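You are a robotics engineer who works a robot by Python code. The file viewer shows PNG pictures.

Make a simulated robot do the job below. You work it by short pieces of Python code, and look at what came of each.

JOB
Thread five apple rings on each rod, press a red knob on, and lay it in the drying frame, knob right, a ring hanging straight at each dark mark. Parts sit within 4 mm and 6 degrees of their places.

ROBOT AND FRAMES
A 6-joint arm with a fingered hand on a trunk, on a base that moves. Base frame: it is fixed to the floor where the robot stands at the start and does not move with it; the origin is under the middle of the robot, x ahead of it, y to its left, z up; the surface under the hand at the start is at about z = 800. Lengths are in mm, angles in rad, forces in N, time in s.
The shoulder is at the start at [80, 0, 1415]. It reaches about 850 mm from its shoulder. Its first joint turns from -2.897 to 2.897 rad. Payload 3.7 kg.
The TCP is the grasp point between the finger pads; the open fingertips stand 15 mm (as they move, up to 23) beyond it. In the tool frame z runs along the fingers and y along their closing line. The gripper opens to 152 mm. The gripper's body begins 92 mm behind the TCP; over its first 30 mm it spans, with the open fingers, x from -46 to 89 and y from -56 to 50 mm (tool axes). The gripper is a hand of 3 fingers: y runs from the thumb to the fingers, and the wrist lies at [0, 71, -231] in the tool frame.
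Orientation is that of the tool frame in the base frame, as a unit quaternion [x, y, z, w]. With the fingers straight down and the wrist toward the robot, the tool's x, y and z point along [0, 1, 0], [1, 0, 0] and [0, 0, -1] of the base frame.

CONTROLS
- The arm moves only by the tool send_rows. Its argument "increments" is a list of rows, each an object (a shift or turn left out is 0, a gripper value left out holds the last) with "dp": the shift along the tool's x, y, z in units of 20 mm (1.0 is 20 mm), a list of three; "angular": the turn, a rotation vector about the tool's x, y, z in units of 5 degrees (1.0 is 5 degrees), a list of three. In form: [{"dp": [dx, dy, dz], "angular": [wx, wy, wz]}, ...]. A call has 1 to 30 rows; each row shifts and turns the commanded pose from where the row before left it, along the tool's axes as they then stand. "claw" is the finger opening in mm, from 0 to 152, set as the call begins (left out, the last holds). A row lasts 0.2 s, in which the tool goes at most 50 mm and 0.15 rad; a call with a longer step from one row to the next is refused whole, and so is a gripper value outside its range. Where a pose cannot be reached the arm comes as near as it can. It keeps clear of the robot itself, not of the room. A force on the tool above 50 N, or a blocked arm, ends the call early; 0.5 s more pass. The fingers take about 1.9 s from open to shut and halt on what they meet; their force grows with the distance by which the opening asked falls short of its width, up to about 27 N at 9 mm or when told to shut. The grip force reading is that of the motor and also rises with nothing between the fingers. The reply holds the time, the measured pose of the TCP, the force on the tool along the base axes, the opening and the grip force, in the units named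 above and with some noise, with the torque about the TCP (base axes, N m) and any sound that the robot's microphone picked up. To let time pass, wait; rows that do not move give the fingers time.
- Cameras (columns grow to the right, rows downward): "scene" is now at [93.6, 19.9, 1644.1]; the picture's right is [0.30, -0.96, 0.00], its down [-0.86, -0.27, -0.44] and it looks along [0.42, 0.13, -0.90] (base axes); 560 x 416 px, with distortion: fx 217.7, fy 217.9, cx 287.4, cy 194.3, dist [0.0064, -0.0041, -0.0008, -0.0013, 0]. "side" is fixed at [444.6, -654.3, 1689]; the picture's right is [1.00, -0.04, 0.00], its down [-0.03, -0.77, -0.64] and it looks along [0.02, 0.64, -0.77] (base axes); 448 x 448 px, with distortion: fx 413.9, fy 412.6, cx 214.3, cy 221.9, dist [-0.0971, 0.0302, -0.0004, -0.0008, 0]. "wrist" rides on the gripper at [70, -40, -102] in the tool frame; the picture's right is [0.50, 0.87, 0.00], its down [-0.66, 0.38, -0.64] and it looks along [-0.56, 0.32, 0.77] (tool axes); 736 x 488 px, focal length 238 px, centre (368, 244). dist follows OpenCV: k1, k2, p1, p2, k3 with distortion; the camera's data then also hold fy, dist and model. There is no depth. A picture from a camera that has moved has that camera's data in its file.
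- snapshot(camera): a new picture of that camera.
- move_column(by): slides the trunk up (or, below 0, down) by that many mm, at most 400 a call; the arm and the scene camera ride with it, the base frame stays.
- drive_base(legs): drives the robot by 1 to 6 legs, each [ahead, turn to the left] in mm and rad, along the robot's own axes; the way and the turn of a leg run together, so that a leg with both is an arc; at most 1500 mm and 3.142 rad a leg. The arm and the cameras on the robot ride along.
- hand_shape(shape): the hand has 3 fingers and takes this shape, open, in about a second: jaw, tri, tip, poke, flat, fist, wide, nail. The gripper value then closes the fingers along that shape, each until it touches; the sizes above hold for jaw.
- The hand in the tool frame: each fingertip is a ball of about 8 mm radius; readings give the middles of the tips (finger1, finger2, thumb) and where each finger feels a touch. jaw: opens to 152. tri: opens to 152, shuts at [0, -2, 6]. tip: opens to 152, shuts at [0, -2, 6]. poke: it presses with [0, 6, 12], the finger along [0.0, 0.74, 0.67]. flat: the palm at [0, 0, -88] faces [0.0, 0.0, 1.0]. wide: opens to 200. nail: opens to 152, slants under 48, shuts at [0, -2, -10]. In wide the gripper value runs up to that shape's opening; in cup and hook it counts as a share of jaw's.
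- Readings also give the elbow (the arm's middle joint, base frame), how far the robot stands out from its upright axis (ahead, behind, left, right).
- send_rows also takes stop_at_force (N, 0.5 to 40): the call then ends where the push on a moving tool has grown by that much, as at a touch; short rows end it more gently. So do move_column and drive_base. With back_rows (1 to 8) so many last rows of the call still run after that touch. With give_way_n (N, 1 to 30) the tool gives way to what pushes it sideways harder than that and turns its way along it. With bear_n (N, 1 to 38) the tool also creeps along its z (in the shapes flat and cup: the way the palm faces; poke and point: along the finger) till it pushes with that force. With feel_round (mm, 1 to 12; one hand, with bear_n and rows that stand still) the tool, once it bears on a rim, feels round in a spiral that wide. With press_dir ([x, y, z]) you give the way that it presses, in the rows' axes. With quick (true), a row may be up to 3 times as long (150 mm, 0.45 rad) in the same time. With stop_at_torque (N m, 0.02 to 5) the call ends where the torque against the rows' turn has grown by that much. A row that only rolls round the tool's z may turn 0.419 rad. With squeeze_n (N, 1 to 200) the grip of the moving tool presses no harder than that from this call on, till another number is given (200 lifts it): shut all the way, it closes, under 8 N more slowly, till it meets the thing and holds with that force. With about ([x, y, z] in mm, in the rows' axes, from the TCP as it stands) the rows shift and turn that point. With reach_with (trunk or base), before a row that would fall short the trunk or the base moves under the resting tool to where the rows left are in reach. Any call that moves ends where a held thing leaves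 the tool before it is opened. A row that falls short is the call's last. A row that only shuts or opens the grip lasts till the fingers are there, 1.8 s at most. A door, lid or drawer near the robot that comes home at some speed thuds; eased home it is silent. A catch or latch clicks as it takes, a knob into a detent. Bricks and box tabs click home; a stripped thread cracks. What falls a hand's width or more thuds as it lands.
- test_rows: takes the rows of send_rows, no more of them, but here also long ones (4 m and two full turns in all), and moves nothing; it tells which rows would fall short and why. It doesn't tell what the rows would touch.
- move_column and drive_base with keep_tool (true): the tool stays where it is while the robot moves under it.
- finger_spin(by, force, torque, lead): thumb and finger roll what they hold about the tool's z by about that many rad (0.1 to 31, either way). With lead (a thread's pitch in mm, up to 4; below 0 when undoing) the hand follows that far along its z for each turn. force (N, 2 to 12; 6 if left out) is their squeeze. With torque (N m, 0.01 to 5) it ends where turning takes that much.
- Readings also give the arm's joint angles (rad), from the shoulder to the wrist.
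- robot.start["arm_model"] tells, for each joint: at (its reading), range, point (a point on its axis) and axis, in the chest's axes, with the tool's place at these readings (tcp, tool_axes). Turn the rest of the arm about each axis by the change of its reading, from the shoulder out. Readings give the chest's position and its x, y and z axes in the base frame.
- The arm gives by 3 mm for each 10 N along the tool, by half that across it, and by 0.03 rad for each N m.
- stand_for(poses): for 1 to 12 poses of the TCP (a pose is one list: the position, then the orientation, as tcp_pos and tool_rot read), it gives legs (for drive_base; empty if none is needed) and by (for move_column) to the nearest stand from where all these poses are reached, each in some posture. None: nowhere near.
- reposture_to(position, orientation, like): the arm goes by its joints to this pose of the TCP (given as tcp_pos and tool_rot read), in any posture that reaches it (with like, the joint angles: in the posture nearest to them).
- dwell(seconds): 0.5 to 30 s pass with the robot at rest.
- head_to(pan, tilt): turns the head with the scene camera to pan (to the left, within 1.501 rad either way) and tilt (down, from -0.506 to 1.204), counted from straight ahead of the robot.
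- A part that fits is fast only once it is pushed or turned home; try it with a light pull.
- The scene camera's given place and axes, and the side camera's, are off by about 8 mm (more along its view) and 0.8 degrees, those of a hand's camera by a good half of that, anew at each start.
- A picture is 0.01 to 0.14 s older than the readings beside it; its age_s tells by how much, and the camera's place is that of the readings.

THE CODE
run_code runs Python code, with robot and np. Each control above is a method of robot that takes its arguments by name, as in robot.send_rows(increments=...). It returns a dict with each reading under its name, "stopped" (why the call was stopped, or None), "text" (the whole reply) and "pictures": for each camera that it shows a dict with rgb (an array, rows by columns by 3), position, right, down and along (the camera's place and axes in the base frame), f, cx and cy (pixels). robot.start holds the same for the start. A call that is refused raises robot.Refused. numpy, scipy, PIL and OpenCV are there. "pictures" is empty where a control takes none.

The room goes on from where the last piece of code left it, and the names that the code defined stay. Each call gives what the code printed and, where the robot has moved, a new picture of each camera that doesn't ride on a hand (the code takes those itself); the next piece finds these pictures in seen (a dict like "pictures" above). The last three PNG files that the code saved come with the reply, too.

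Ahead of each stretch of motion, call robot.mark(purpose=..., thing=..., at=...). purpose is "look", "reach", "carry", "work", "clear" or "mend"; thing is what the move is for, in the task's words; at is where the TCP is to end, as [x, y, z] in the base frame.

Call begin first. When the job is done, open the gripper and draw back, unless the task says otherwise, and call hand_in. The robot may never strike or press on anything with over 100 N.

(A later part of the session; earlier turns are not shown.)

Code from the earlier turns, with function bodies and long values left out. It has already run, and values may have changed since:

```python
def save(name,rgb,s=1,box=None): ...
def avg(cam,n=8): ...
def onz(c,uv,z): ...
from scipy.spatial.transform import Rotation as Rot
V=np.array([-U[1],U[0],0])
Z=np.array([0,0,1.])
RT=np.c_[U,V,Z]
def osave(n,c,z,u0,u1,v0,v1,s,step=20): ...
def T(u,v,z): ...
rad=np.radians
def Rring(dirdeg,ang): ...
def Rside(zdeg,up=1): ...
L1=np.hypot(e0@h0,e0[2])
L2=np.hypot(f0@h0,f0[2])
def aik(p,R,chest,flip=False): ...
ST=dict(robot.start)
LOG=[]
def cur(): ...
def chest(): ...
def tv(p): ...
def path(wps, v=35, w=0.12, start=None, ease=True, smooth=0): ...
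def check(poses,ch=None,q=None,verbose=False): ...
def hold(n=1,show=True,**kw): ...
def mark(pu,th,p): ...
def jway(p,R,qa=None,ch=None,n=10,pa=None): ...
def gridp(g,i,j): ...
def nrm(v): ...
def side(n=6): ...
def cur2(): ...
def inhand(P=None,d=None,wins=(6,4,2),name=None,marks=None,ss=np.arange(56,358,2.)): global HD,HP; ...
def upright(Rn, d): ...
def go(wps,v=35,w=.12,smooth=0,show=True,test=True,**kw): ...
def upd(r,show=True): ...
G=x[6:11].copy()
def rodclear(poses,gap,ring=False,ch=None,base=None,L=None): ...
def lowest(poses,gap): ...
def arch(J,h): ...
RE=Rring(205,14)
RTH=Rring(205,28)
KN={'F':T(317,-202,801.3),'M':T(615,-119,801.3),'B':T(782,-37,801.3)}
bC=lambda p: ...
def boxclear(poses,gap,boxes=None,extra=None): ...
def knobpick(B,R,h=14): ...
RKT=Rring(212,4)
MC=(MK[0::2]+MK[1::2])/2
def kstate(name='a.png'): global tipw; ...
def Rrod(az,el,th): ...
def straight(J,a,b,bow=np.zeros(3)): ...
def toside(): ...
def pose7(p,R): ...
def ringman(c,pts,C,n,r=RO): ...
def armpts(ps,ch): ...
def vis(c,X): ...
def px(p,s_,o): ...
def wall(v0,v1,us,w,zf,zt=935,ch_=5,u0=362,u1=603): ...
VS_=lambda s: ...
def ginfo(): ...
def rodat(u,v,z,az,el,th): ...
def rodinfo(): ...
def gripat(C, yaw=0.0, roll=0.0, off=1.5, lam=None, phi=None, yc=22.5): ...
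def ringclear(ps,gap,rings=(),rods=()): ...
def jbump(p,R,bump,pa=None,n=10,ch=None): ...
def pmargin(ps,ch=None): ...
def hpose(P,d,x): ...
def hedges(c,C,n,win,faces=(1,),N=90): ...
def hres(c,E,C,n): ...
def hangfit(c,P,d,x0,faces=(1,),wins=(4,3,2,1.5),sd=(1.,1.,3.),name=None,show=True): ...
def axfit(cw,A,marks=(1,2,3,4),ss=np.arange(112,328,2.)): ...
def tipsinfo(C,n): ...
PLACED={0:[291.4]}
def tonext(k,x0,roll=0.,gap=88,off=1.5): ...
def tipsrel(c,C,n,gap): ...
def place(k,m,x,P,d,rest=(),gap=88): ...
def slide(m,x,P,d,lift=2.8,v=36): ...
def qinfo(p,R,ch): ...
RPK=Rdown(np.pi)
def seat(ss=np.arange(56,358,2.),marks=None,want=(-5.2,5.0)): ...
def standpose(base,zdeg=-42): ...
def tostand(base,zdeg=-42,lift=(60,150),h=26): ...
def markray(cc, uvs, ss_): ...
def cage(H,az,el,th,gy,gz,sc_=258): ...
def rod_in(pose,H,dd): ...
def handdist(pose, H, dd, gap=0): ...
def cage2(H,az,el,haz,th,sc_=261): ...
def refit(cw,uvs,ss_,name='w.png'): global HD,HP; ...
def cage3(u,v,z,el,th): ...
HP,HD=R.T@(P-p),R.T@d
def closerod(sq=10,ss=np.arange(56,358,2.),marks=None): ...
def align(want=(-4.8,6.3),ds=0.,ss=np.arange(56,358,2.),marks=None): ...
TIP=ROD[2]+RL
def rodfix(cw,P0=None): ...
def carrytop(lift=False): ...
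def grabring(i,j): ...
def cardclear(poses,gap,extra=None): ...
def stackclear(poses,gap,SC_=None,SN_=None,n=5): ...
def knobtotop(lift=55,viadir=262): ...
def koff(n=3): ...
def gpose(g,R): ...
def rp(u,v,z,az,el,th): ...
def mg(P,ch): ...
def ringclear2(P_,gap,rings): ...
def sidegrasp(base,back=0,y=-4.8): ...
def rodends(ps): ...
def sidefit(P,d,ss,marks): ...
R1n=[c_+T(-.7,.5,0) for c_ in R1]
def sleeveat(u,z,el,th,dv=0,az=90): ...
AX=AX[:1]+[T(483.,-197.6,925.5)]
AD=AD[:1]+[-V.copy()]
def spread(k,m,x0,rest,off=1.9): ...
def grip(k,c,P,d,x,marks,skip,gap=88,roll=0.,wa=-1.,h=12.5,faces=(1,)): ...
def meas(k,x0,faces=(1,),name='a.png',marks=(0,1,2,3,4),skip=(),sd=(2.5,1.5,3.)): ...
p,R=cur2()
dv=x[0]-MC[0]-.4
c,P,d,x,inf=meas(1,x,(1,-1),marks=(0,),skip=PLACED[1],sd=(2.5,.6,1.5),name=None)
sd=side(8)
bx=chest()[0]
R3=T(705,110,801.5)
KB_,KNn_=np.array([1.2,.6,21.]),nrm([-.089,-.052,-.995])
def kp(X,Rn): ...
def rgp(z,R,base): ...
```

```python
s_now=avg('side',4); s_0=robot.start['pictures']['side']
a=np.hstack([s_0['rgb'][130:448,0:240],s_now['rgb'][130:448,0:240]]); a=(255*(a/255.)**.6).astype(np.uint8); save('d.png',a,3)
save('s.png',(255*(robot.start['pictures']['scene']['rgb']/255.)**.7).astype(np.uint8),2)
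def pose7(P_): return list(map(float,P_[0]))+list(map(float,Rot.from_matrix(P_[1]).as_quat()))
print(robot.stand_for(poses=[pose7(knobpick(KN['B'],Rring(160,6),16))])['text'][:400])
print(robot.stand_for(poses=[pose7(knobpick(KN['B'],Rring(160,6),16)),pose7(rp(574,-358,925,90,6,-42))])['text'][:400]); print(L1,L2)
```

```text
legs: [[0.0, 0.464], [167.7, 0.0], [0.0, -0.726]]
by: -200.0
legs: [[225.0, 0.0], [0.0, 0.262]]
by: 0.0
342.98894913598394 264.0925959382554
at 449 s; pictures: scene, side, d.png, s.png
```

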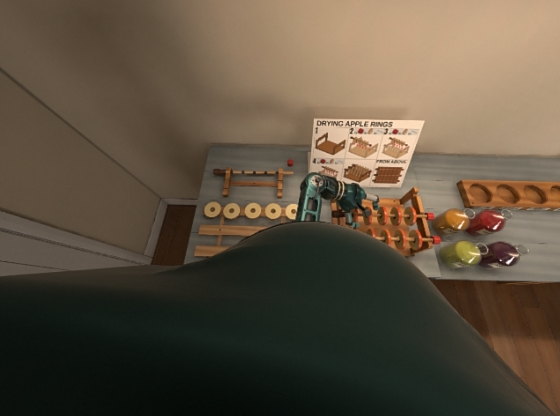

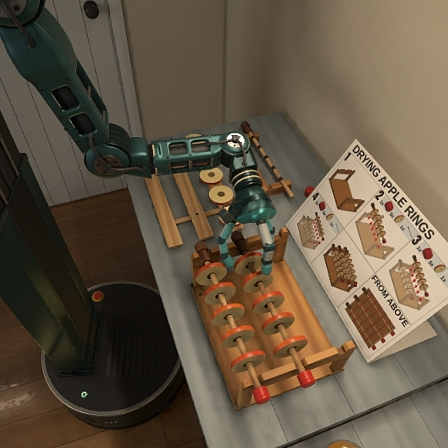

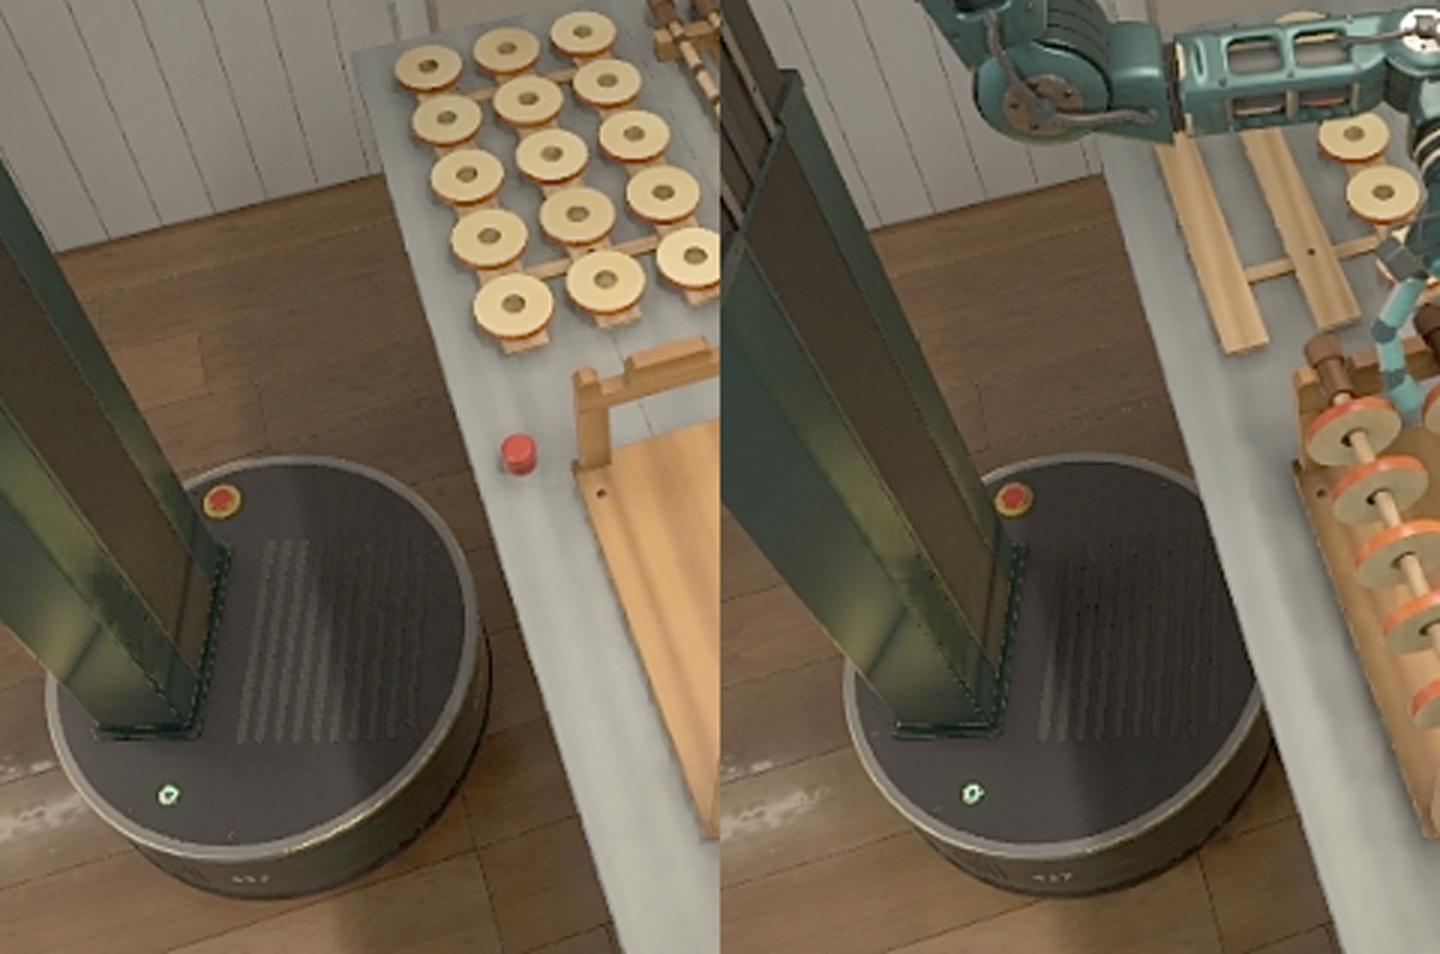

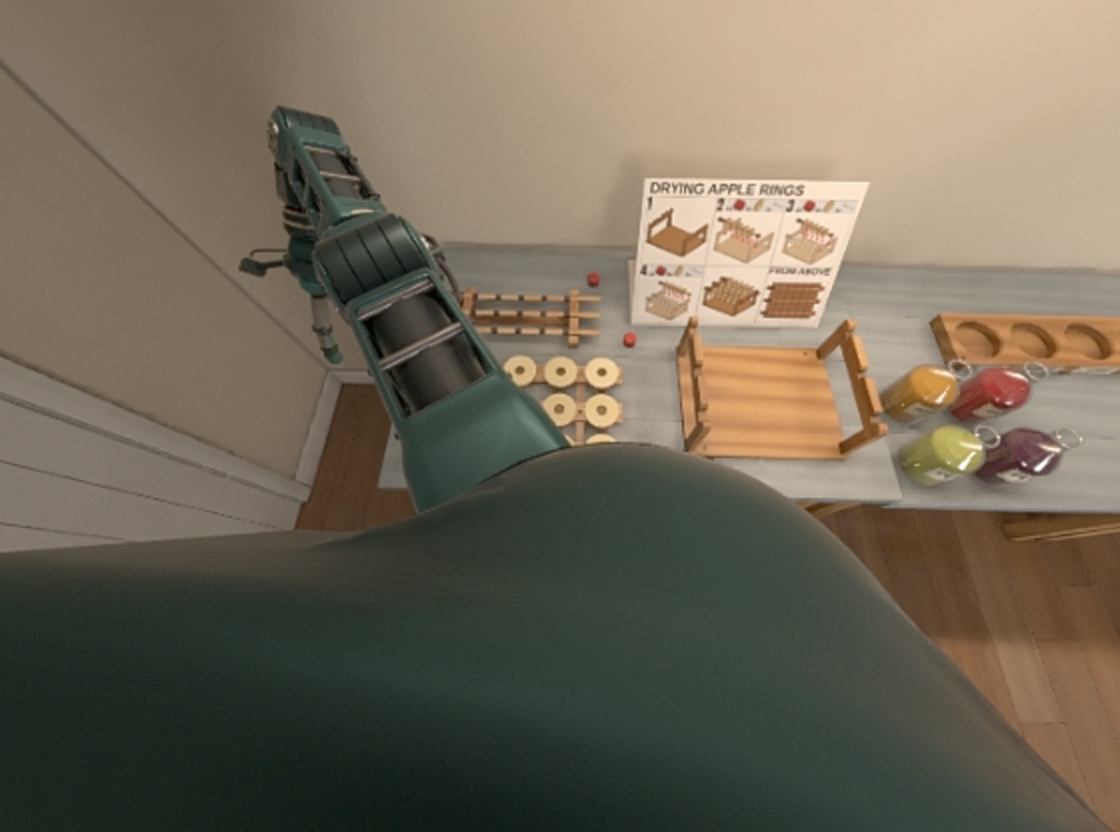

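```python
s0c=robot.start['pictures']['scene']; print('right trestle foot',tv(onz(s0c,[[404,257],[428,252],[505,262]],0)),tv(onz(s0c,[[404,257],[428,252]],400)))
for bx in (160,180,200):
 for ur in (720,760):
  R3=T(ur,120,801.5)
  for cz in (1360,1400,1435):
    ch=np.array([bx-3,0,cz])
    print(bx,ur,cz,'pick',mg(gpose(T(713,158,827.4),RPK),ch),'stand',[mg(gpose(R3+156*Z,Rside(zd)),ch) for zd in(-60,-50,-40,-30)],
      'rings',[mg((gridp(G,2,j)+4*Z,Rring(200,5)),ch) for j in (0,2,4)],
      'thread',[mg(rgp(z,Rr,R3),ch) for z,Rr in((TIP+18,RE),(862,RTH))],'knob',[mg(knobpick(KN['B'],Rring(dr,6),16),ch) for dr in(155,165)],'press',mg(kp(R3+Z*392,RKT),ch),'side',mg(gpose(R3+160*Z,Rside(20,-1)),ch),
      'lay',[mg(rp(574,-358,925+dz,90,el+9*np.sin(rad(-th)),th),ch) for dz,el,th in((70,0,-68),(0,0,-42))],'spread',[mg(gripat(T(574,VS_(s_),920),0,9),ch) for s_ in (80,290)])
```

```text
right trestle foot [[  392.7  -864.2     0. ]
 [  431.1 -1051.      0. ]
 [  364.5 -1595.8    -0. ]] [[ 320.4 -655.8  400. ]
 [ 349.4 -797.1  400. ]]
160 720 1360 pick 0.46 stand [-9, 0.24, 0.14, 0.12] rings [0.34, 0.37, 0.54] thread [0.01, 0.95] knob [-9, -9] press -0.04 side 1.03 lay [0.02, -0.13] spread [0.39, 0.85]
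160 720 1400 pick 0.54 stand [-9, -9, 0.41, 0.41] rings [0.47, 0.49, 0.69] thread [0.08, 1.06] knob [-9, -9] press 0.02 side 1.01 lay [0.14, 0.0] spread [0.43, 0.92]
160 720 1435 pick 0.56 stand [-9, -9, -9, 0.64] rings [0.6, 0.59, 0.83] thread [0.14, 1.15] knob [-9, -9] press 0.07 side 0.97 lay [0.25, 0.13] spread [0.47, 0.97]
160 760 1360 pick 0.46 stand [-9, -9, 0.26, 0.23] rings [0.34, 0.37, 0.54] thread [0.12, 1.02] knob [-9, -9] press 0.08 side 1.09 lay [0.02, -0.13] spread [0.39, 0.85]
160 760 1400 pick 0.54 stand [-9, -9, 0.33, 0.56] rings [0.47, 0.49, 0.69] thread [0.18, 1.13] knob [-9, -9] press 0.13 side 1.07 lay [0.14, 0.0] spread [0.43, 0.92]
160 760 1435 pick 0.56 stand [-9, -9, -9, -9] rings [0.6, 0.59, 0.83] thread [0.24, 0.97] knob [-9, -9] press 0.19 side 0.8 lay [0.25, 0.13] spread [0.47, 0.97]
180 720 1360 pick 0.48 stand [-9, 0.2, 0.11, 0.08] rings [0.3, 0.33, 0.5] thread [-0.03, 0.91] knob [0.35, 0.64] press -0.09 side 0.97 lay [-0.01, -0.16] spread [0.37, 0.8]
180 720 1400 pick 0.55 stand [-9, -9, 0.36, 0.36] rings [0.43, 0.44, 0.65] thread [0.04, 1.01] knob [-9, -9] press -0.03 side 0.96 lay [0.11, -0.02] spread [0.41, 0.92]
180 720 1435 pick 0.66 stand [-9, -9, -9, 0.61] rings [0.58, 0.54, 0.79] thread [0.1, 1.11] knob [-9, -9] press 0.03 side 0.93 lay [0.22, 0.1] spread [0.45, 0.97]
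180 760 1360 pick 0.48 stand [-9, 0.36, 0.2, 0.17] rings [0.3, 0.33, 0.5] thread [0.07, 0.98] knob [0.35, 0.64] press 0.02 side 1.05 lay [-0.01, -0.16] spread [0.37, 0.8]
180 760 1400 pick 0.55 stand [-9, -9, 0.53, 0.49] rings [0.43, 0.44, 0.65] thread [0.13, 1.09] knob [-9, -9] press 0.08 side 1.03 lay [0.11, -0.02] spread [0.41, 0.92]
180 760 1435 pick 0.66 stand [-9, -9, -9, 0.47] rings [0.58, 0.54, 0.79] thread [0.2, 1.06] knob [-9, -9] press 0.13 side 0.88 lay [0.22, 0.1] spread [0.45, 0.97]
200 720 1360 pick 0.5 stand [-9, 0.16, 0.08, 0.05] rings [0.27, 0.29, 0.46] thread [-0.07, 0.87] knob [0.51, 0.58] press -0.13 side 0.91 lay [-0.05, -0.19] spread [0.36, 0.76]
200 720 1400 pick 0.57 stand [-9, 0.38, 0.32, 0.31] rings [0.4, 0.4, 0.61] thread [-0.0, 0.97] knob [-9, 0.5] press -0.08 side 0.9 lay [0.08, -0.05] spread [0.4, 0.91]
200 720 1435 pick 0.67 stand [-9, -9, 0.41, 0.55] rings [0.53, 0.5, 0.75] thread [0.06, 1.06] knob [-9, -9] press -0.02 side 0.88 lay [0.19, 0.08] spread [0.43, 0.97]
200 760 1360 pick 0.5 stand [-9, 0.29, 0.16, 0.13] rings [0.27, 0.29, 0.46] thread [0.02, 0.94] knob [0.51, 0.58] press -0.03 side 1.0 lay [-0.05, -0.19] spread [0.36, 0.76]
200 760 1400 pick 0.57 stand [-9, -9, 0.45, 0.42] rings [0.4, 0.4, 0.61] thread [0.09, 1.04] knob [-9, 0.5] press 0.03 side 0.98 lay [0.08, -0.05] spread [0.4, 0.91]
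200 760 1435 pick 0.67 stand [-9, -9, -9, 0.59] rings [0.53, 0.5, 0.75] thread [0.15, 1.14] knob [-9, -9] press 0.08 side 0.95 lay [0.19, 0.08] spread [0.43, 0.97]
at 449 s; pictures: none, as the robot has not moved
```

```python
bx=177
for ur,vr in((750,130),(750,150),(765,150),(750,170)):
  R3=T(ur,vr,801.5)
  for cz in (1400,1420,1435):
    ch=np.array([bx,0,cz]); chk=np.array([bx,0,1360])
    print(ur,vr,cz,'stand',[(mg(gpose(R3+156*Z,Rside(zd)),ch),mg(gpose(R3+180*Z,Rside(zd)),ch)) for zd in(-40,-30,-20,-10)],'thread',[mg(rgp(z,Rr,R3),ch) for z,Rr in((TIP+18,RE),(862,RTH))],'press',mg(kp(R3+Z*392,RKT),ch),
     'knob/rod',[rodclear([knobpick(KN['B'],Rring(dr,6),16)],36,ch=chk,base=R3)[0] for dr in(158,163)],'side1470',[mg(gpose(R3+160*Z,Rside(zd,-1)),np.array([bx,0,1470])) for zd in (20,30)])
print([(dr,qinfo(*knobpick(KN['B'],Rring(dr,6),16),np.array([bx,0,cz_])),cardclear([knobpick(KN['B'],Rring(dr,6),16)],36)) for dr in(158,161,164) for cz_ in(1345,1360)])
```

```text
750 130 1400 stand [(0.52, 0.31), (0.46, 0.27), (0.59, 0.39), (-0.07, 0.05)] thread [0.11, 1.06] press 0.06 knob/rod [27, 30] side1470 [0.49, 0.67]
750 130 1420 stand [(-9, 0.48), (0.62, 0.43), (0.46, 0.58), (-0.12, -0.05)] thread [0.15, 1.11] press 0.09 knob/rod [27, 30] side1470 [0.49, 0.67]
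750 130 1435 stand [(-9, -9), (0.48, 0.54), (0.37, 0.52), (-0.14, -0.1)] thread [0.18, 1.08] press 0.11 knob/rod [27, 30] side1470 [0.49, 0.67]
750 150 1400 stand [(-9, 0.37), (0.49, 0.3), (0.59, 0.38), (0.09, 0.27)] thread [0.12, 1.04] press 0.07 knob/rod [47, 50] side1470 [-9, 0.58]
750 150 1420 stand [(-9, 0.27), (0.54, 0.45), (0.49, 0.55), (0.01, 0.12)] thread [0.16, 1.09] press 0.1 knob/rod [47, 50] side1470 [-9, 0.58]
750 150 1435 stand [(-9, -9), (-9, 0.58), (0.4, 0.55), (-0.04, 0.04)] thread [0.19, 1.02] press 0.13 knob/rod [47, 50] side1470 [-9, 0.58]
765 150 1400 stand [(-9, 0.45), (0.55, 0.35), (0.56, 0.44), (-0.0, 0.13)] thread [0.16, 1.07] press 0.12 knob/rod [48, 52] side1470 [-9, 0.43]
765 150 1420 stand [(-9, -9), (0.36, 0.52), (0.42, 0.59), (-0.07, 0.01)] thread [0.2, 1.03] press 0.15 knob/rod [48, 52] side1470 [-9, 0.43]
765 150 1435 stand [(-9, -9), (-9, 0.54), (0.33, 0.48), (-0.1, -0.04)] thread [0.22, 0.94] press 0.17 knob/rod [48, 52] side1470 [-9, 0.43]
750 170 1400 stand [(-9, 0.42), (0.53, 0.33), (0.58, 0.38), (0.21, 0.41)] thread [0.14, 1.02] press 0.09 knob/rod [67, 70] side1470 [-9, 0.45]
750 170 1420 stand [(-9, -9), (-9, 0.5), (0.51, 0.55), (0.11, 0.24)] thread [0.17, 1.04] press 0.12 knob/rod [67, 70] side1470 [-9, 0.45]
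750 170 1435 stand [(-9, -9), (-9, 0.48), (0.41, 0.57), (0.05, 0.15)] thread [0.2, 0.95] press 0.14 knob/rod [67, 70] side1470 [-9, 0.45]
[(158, (0.55, [-0.51, 0.76, 0.66, -0.76, -1.45, -1.34]), [22]), (158, (0.47, [-0.51, 0.81, 0.51, -0.77, -1.38, -1.27]), [22]), (161, (0.57, [-0.51, 0.73, 0.71, -0.76, -1.44, -1.4]), [18]), (161, (0.56, [-0.51, 0.77, 0.59, -0.77, -1.37, -1.34]), [18]), (164, (0.59, [-0.51, 0.71, 0.76, -0.76, -1.42, -1.46]), [13]), (164, (0.62, [-0.51, 0.73, 0.65, -0.77, -1.36, -1.4]), [13])]
at 449 s; pictures: none, as the robot has not moved
```

```python
R2=[hpose(AX[1],AD[1],[s_,0,-4.9,0,0])[0] for s_ in PLACED[1]]
p,R=cur2(); pk=gpose(T(713,158,827.4),RPK); pre0=(pk[0]+(42+45)*Z-[80,0,0],RPK)
w1=(p+72*Z-8*V,R); J=arch(jway(*pre0,qa=aik(*w1,chest()),pa=w1),45)
pa=path([w1]+J,v=44,w=.147,smooth=1); check(pa); print(pmargin(pa),boxclear(pa,84),boxclear(pa,50),ringclear(pa,84,R1n+R2),cardclear(pa,60),lowest(pa,40),sep='\n'); print([tv(a).round().astype(int).tolist() for a,_ in pa])
```

```text
rows 16 margin 0.52 jump 0.14 end [-0.82  0.5   1.07 -0.4  -0.98 -2.48]
(0.52, 0.14)
[24, 48, 51, 48, 56, 68, 82, 103, 129, 158, 191, 223, 256, 284, 315, 331]
[33, 58, 61, 55, 56, 68, 82, 106, 134, 166, 201, 231, 256, 284, 315, 331]
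[5, 32, 49, 54, 71, 97, 126, 158, 190, 223, 255, 287, 319, 351, 383, 398]
[184, 195, 189, 170, 150, 132, 117, 98, 83, 91, 118, 144, 161, 186, 215, 232]
[946, 979, 994, 994, 991, 988, 983, 978, 971, 962, 953, 942, 931, 920, 910, 904]
[[487, -297, 973], [492, -295, 1006], [510, -281, 1021], [538, -254, 1021], [564, -222, 1018], [587, -188, 1014], [606, -152, 1009], [622, -114, 1002], [634, -75, 994], [642, -36, 985], [647, 4, 974], [649, 44, 963], [647, 83, 951], [643, 122, 939], [636, 161, 927], [632, 181, 921]]
at 449 s; pictures: none, as the robot has not moved
```

```python
mark('reach','third rod',pk[0]); r=go([w1]+J,v=44,w=.147,smooth=1); assert not r['stopped']
r=upd(robot.drive_base(legs=[[80,0]])); print(ST['robot x, y, heading'],r.get('stopped')); assert not r['stopped']
r=upd(robot.move_column(by=1425-chest()[2]))
p,R=cur2(); c=inhand(R.T@(T(713,314,827.4)-p),R.T@(-V),name='w.png',wins=(9,6,4,2)); rodinfo()
```

```text
t 452.9 stop: None tcp [632.6 180.2 920.8] F [0.2, 0.0, 0.7] gap 84.0 gf 0.0 q [-0.82  0.5   1.07 -0.39 -0.98 -2.5 ] cz 1470.7
t 454.6 stop: None tcp [707.8 157.7 920.4] F [0.1, -0.3, 0.3] gap 84.0 gf 0.1 q [-0.82  0.49  1.08 -0.39 -0.98 -2.5 ] cz 1470.6
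[174.2, 0.1, -0.001] None
t 455.7 stop: None tcp [706.2 156.2 874.9] F [-0.6, 0.1, -0.7] gap 84.0 gf 0.0 q [-0.82  0.49  1.08 -0.39 -0.98 -2.49] cz 1424.1
rod in hand: s 155.5 [ 0.  -6.  47.9] [ 0.9999 -0.0094 -0.0044] ([145], [40], 0.1)
grasp [711.6 156.3 827.8] head [709.9 311.8 827.8] knob [713.8 -48.2 827.8] az -89.4 el -0.0
at 456 s; pictures: scene, side, w.png
```

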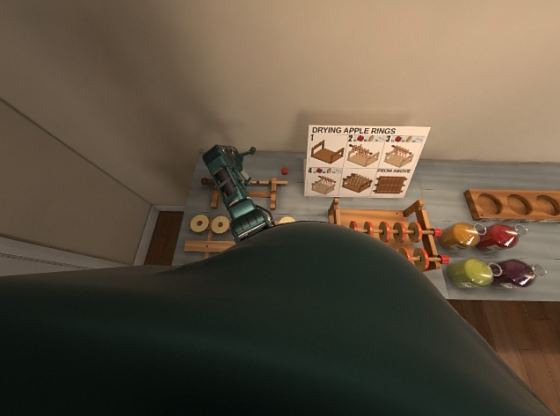

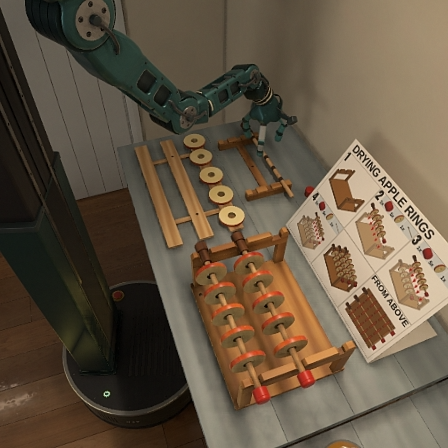

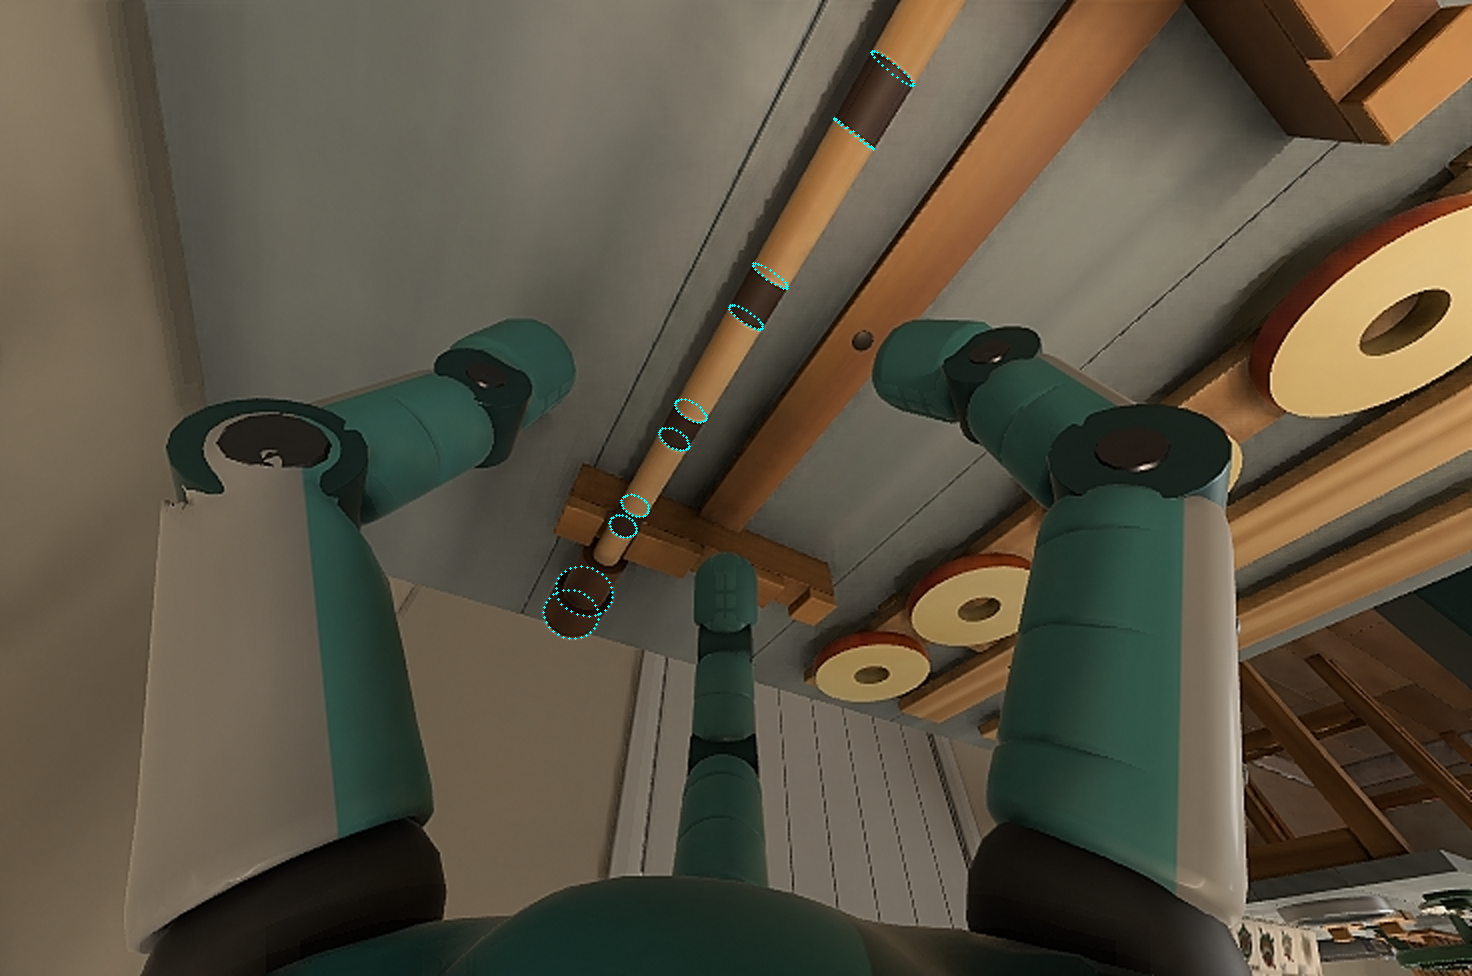

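```python
s0,g,Q=ginfo(); dp=g+HD*.5-Q@np.array([0,-5.3,6.7]); rv=Rot.from_matrix(Q).as_rotvec(); p,R=cur2()
r=go([(p+R@dp,R@Q)],v=11,claw=32); c=inhand(Q.T@(HP-dp),Q.T@HD,name='w.png'); print(ST['fingertips'])
```

```text
t 457.2 stop: None tcp [707.3 155.5 835. ] F [-0.2, 0.5, 0.5] gap 31.4 gf 0.0 q [-0.82  0.53  0.85 -0.45 -0.81 -2.41] cz 1424.1
rod in hand: s 155.9 [ 0.  -6.1  6.6] [ 1.0e+00 -2.0e-04 -4.2e-03] ([129], [40], 0.09)
[[20.4, 11.3, 5.2], [-18.2, 10.9, 4.5], [0.0, -22.8, 4.6]]
at 457 s; pictures: scene, side, w.png
```

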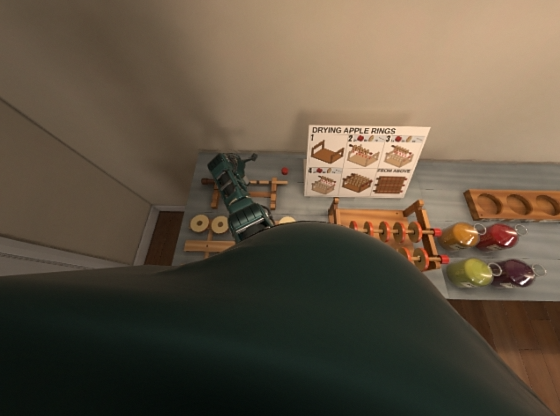

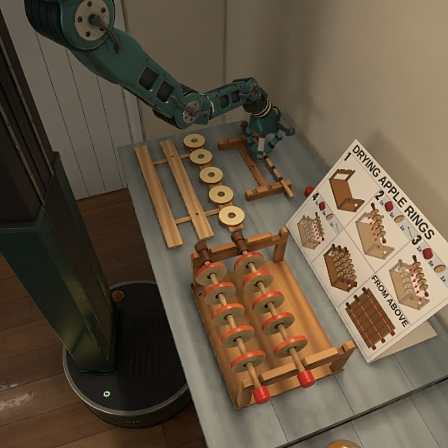

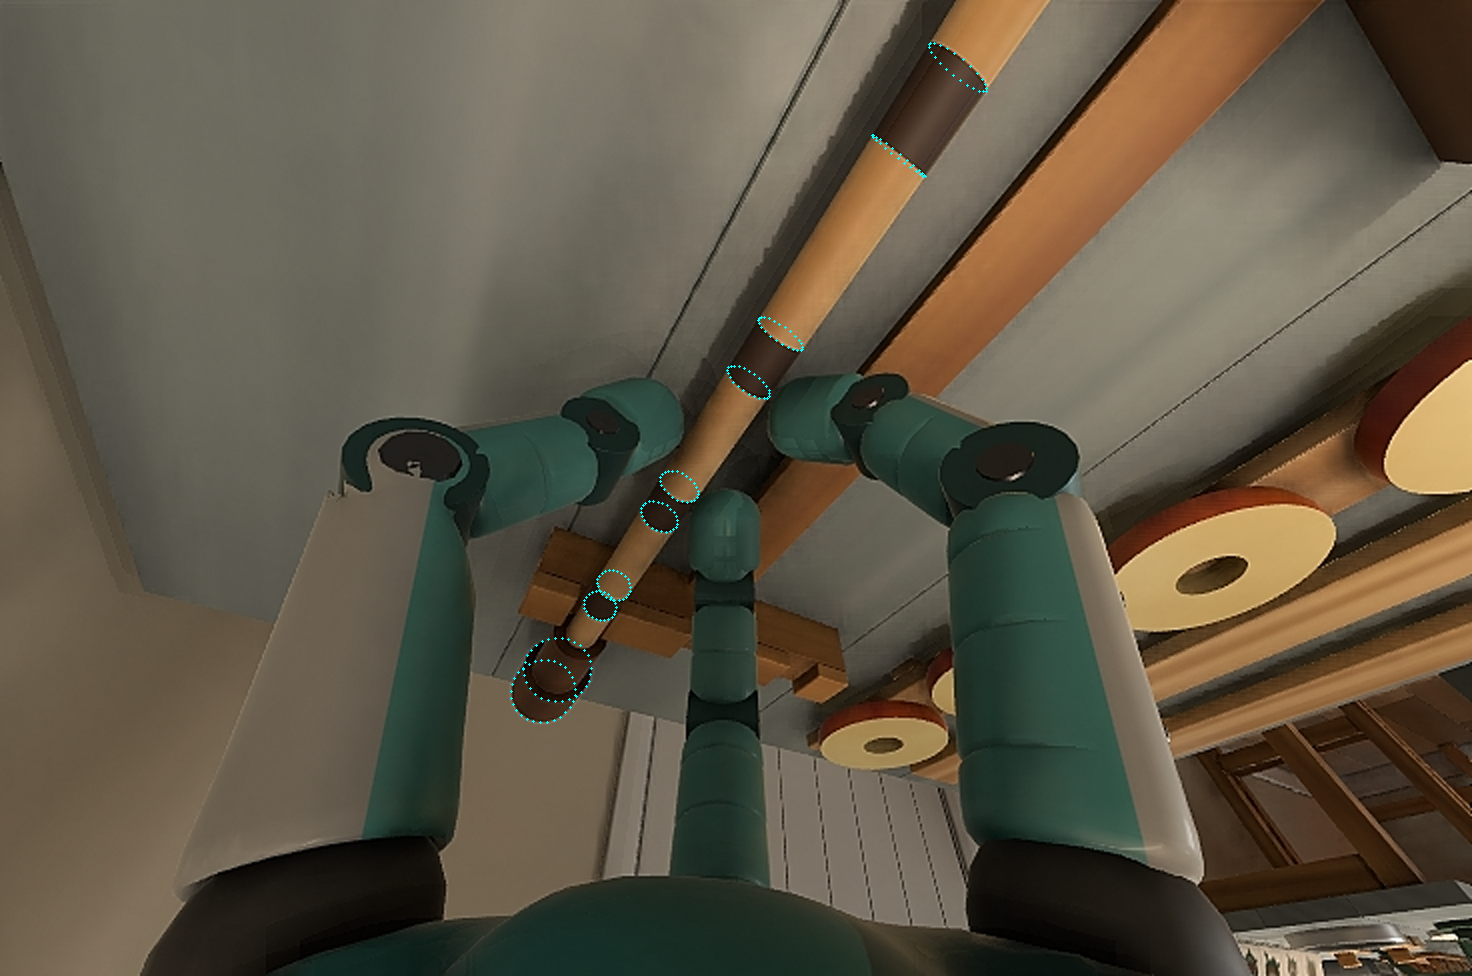

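```python
hold(1,claw=0,squeeze_n=2.5); c=inhand(name='w.png'); print(ST['fingertips'])
```

```text
t 458.3 stop: None tcp [706.9 155.2 835.1] F [-0.1, 0.0, 0.2] gap 13.3 gf 0.0 q [-0.82  0.53  0.85 -0.45 -0.81 -2.41] cz 1424.1
   > mean force: [-0.02, -0.17, 0.16]
   > touch: [[11.7, 0.5, 6.7], -, [-0.1, -12.1, 7.3]]
rod in hand: s 156.4 [ 0.  -5.6  6.7] [ 1.      0.0057 -0.0028] ([114], [40], 0.11)
[[12.0, 6.5, 7.4], [-13.0, 8.3, 6.9], [-0.2, -19.8, 6.8]]
at 458 s; pictures: scene, side, w.png
```

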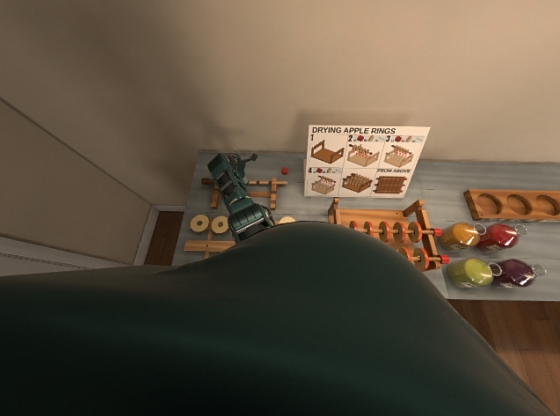

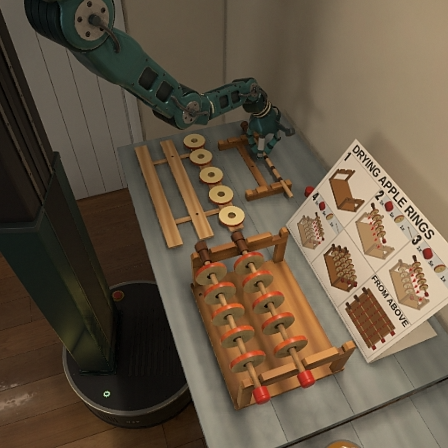

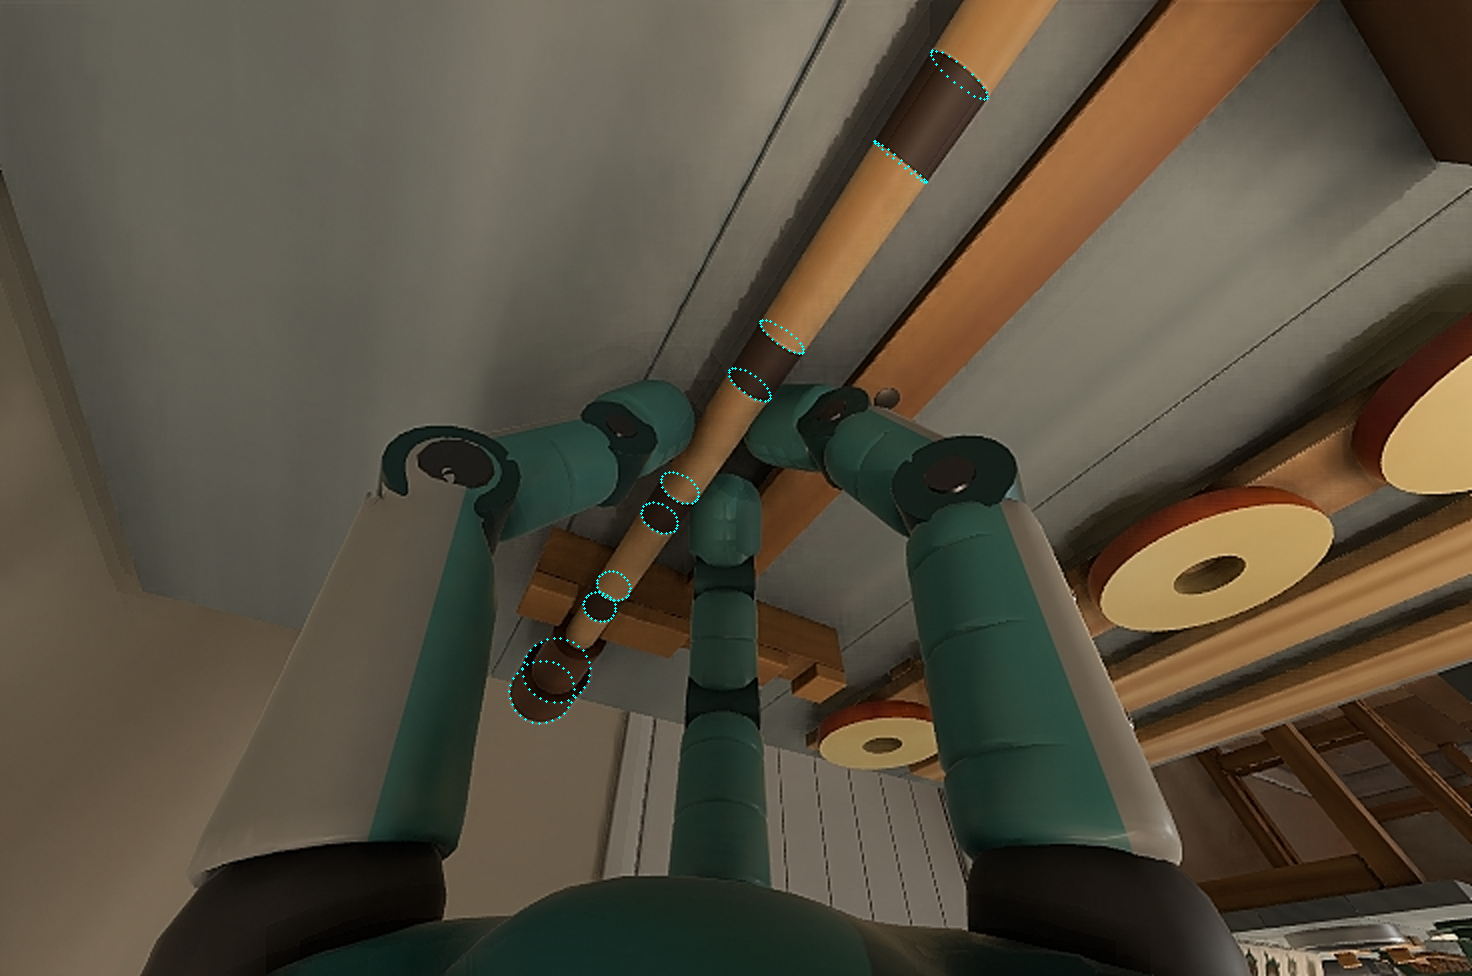

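```python
e=np.array([0,2.8,-.3]); r=upd(robot.send_rows(increments=[{'dp':(e/40).tolist()}]*2+[{}],claw=0,squeeze_n=9.5)); c=inhand(HP-e,HD,name='w.png'); print(ST['fingertips']); rodinfo()
```

```text
t 459.1 stop: None tcp [705.  155.7 833.2] F [-0.6, -0.4, 0.0] gap 12.3 gf 9.7 q [-0.82  0.52  0.87 -0.45 -0.82 -2.41] cz 1424.1
   > touch: [[7.3, -1.3, 4.8], [-5.8, -1.1, 3.9], [0.3, -12.6, 6.1]]
rod in hand: s 157.1 [ 0.  -7.8  5.1] [ 0.9998  0.01   -0.0155] ([110], [40], 0.11)
[[5.7, 4.3, 4.7], [-6.9, 4.1, 2.9], [-0.2, -19.8, 6.8]]
grasp [711.9 156.2 828.5] head [711.8 313.3 826.6] knob [712.  -46.7 831. ] az -90.0 el 0.7
at 459 s; pictures: scene, side, w.png
```

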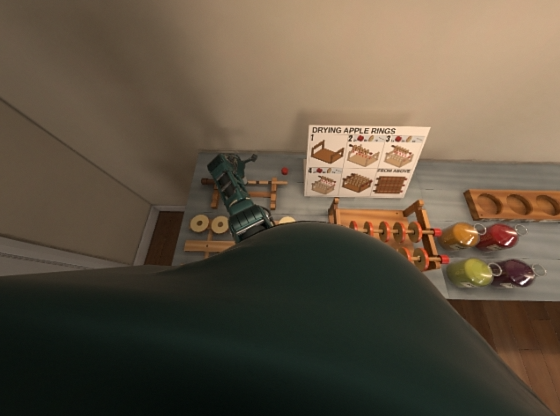

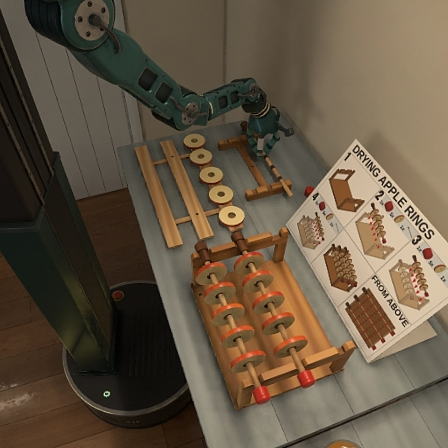

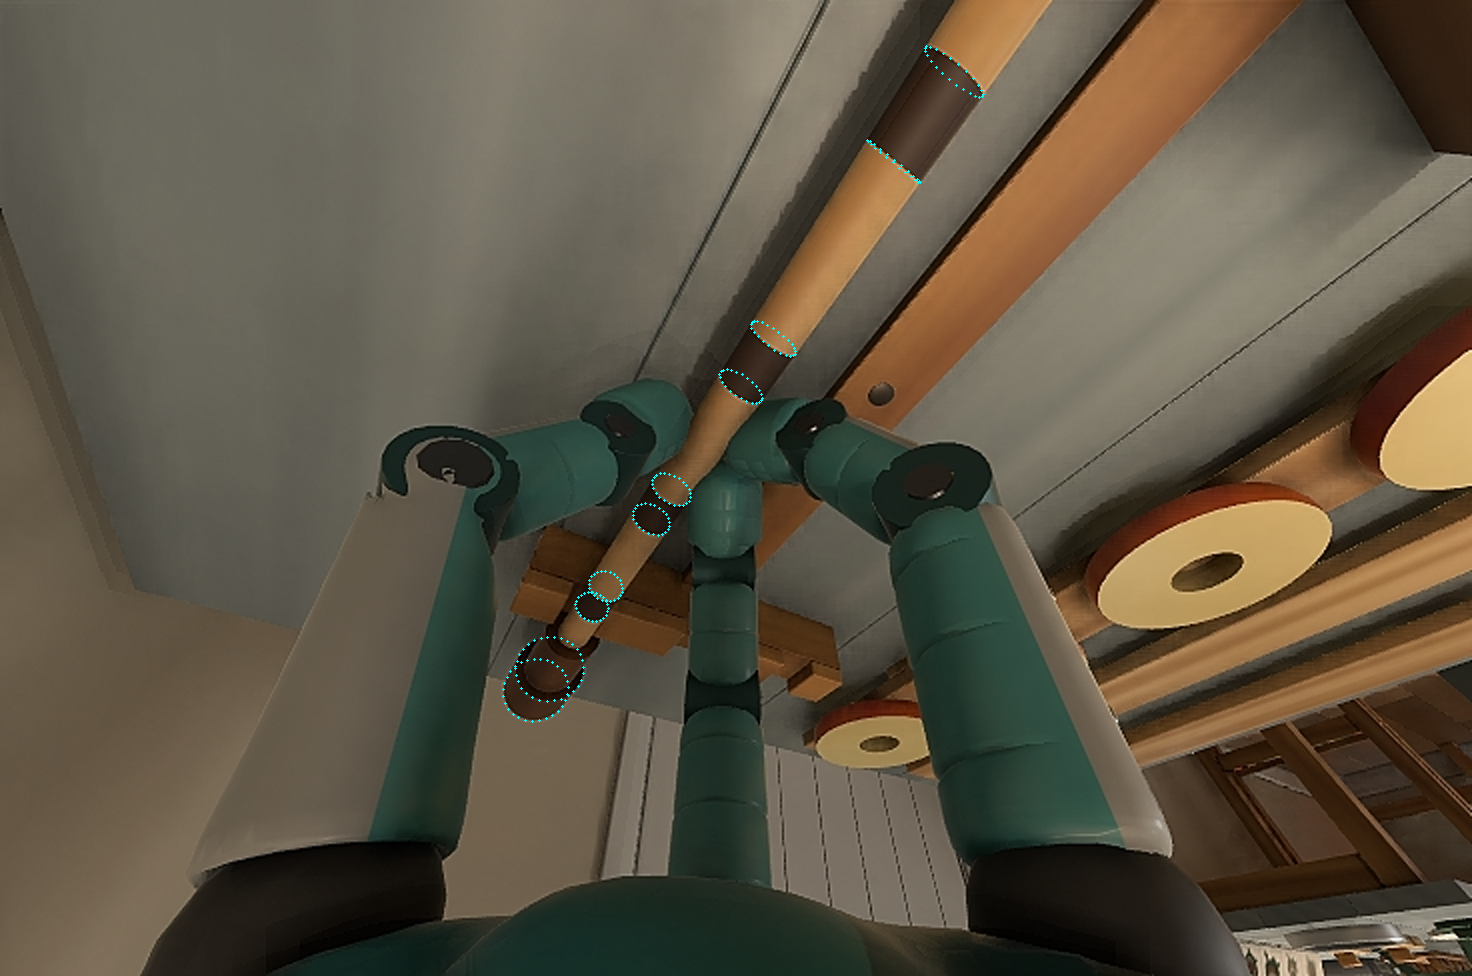

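```python
B3_=T(752,145,801.5); mark('carry','third rod',standpose(B3_,-22)[0])
p,R=cur2(); r=go([(p+55*Z,R)],v=20); c=inhand(name='w.png'); print(ST['fingertips']); rodinfo()
p,R=cur2(); st_=standpose(B3_+22*Z,-22); print(qinfo(*st_,chest()),qinfo(*standpose(B3_,-22),chest()))
for h_ in(30,45,60):
    J=arch(jway(*st_,n=10),h_); ps=path(J,v=36,w=.12,smooth=1); E_=np.array([np.r_[tv(a+B_@HP),tv(a+B_@(HP+362*HD))] for a,B_ in ps]).round().astype(int)
    print(h_,pmargin(ps),len(ps)); print(E_[::2].tolist())
```

```text
t 460.3 stop: None tcp [703.4 158.2 889.2] F [-0.5, 0.7, -0.3] gap 12.4 gf 8.9 q [-0.82  0.48  1.16 -0.38 -1.04 -2.53] cz 1424.1
   > touch: [[5.4, -1.2, 3.7], [-4.8, -0.3, 4.3], [-0.2, -14.1, 6.2]]
rod in hand: s 157.3 [ 0.  -8.   4.9] [ 0.9921 -0.0054 -0.1255] ([109], [40], 0.1)
[[7.3, 4.2, 3.9], [-6.9, 4.1, 2.9], [-0.2, -19.8, 6.8]]
grasp [711.3 156.9 884.5] head [708.6 312.9 864.9] knob [714.7 -44.2 909.8] az -89.0 el 7.2
(0.23, [-1.02, 0.2, 1.18, -1.79, -0.42, -2.77]) (0.46, [-1.02, 0.23, 1.04, -2.0, -0.45, -2.54])
30 (0.13, 0.13) 17
[[710, 306, 860, 722, -50, 921], [717, 274, 847, 746, -66, 967], [725, 243, 838, 767, -69, 1017], [732, 215, 834, 782, -58, 1066], [738, 192, 831, 791, -34, 1110], [744, 172, 829, 792, 3, 1145], [748, 158, 826, 785, 49, 1170], [751, 149, 824, 769, 102, 1183], [752, 145, 824, 752, 145, 1186]]
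45 (0.06, 0.15) 17
[[710, 306, 862, 722, -50, 922], [717, 274, 854, 746, -66, 975], [725, 243, 850, 767, -69, 1029], [732, 215, 848, 782, -58, 1080], [738, 192, 846, 791, -34, 1124], [744, 172, 841, 792, 3, 1158], [748, 158, 836, 785, 49, 1179], [751, 149, 828, 769, 102, 1187], [752, 145, 824, 752, 145, 1186]]
60 (-0.01, 0.17) 17
[[710, 306, 864, 722, -50, 924], [717, 274, 861, 746, -66, 982], [725, 243, 862, 767, -69, 1041], [732, 215, 862, 782, -58, 1095], [738, 192, 860, 791, -34, 1139], [744, 172, 854, 792, 3, 1170], [748, 158, 844, 785, 49, 1188], [751, 149, 832, 769, 102, 1191], [752, 145, 824, 752, 145, 1186]]
at 460 s; pictures: scene, side, w.png
```

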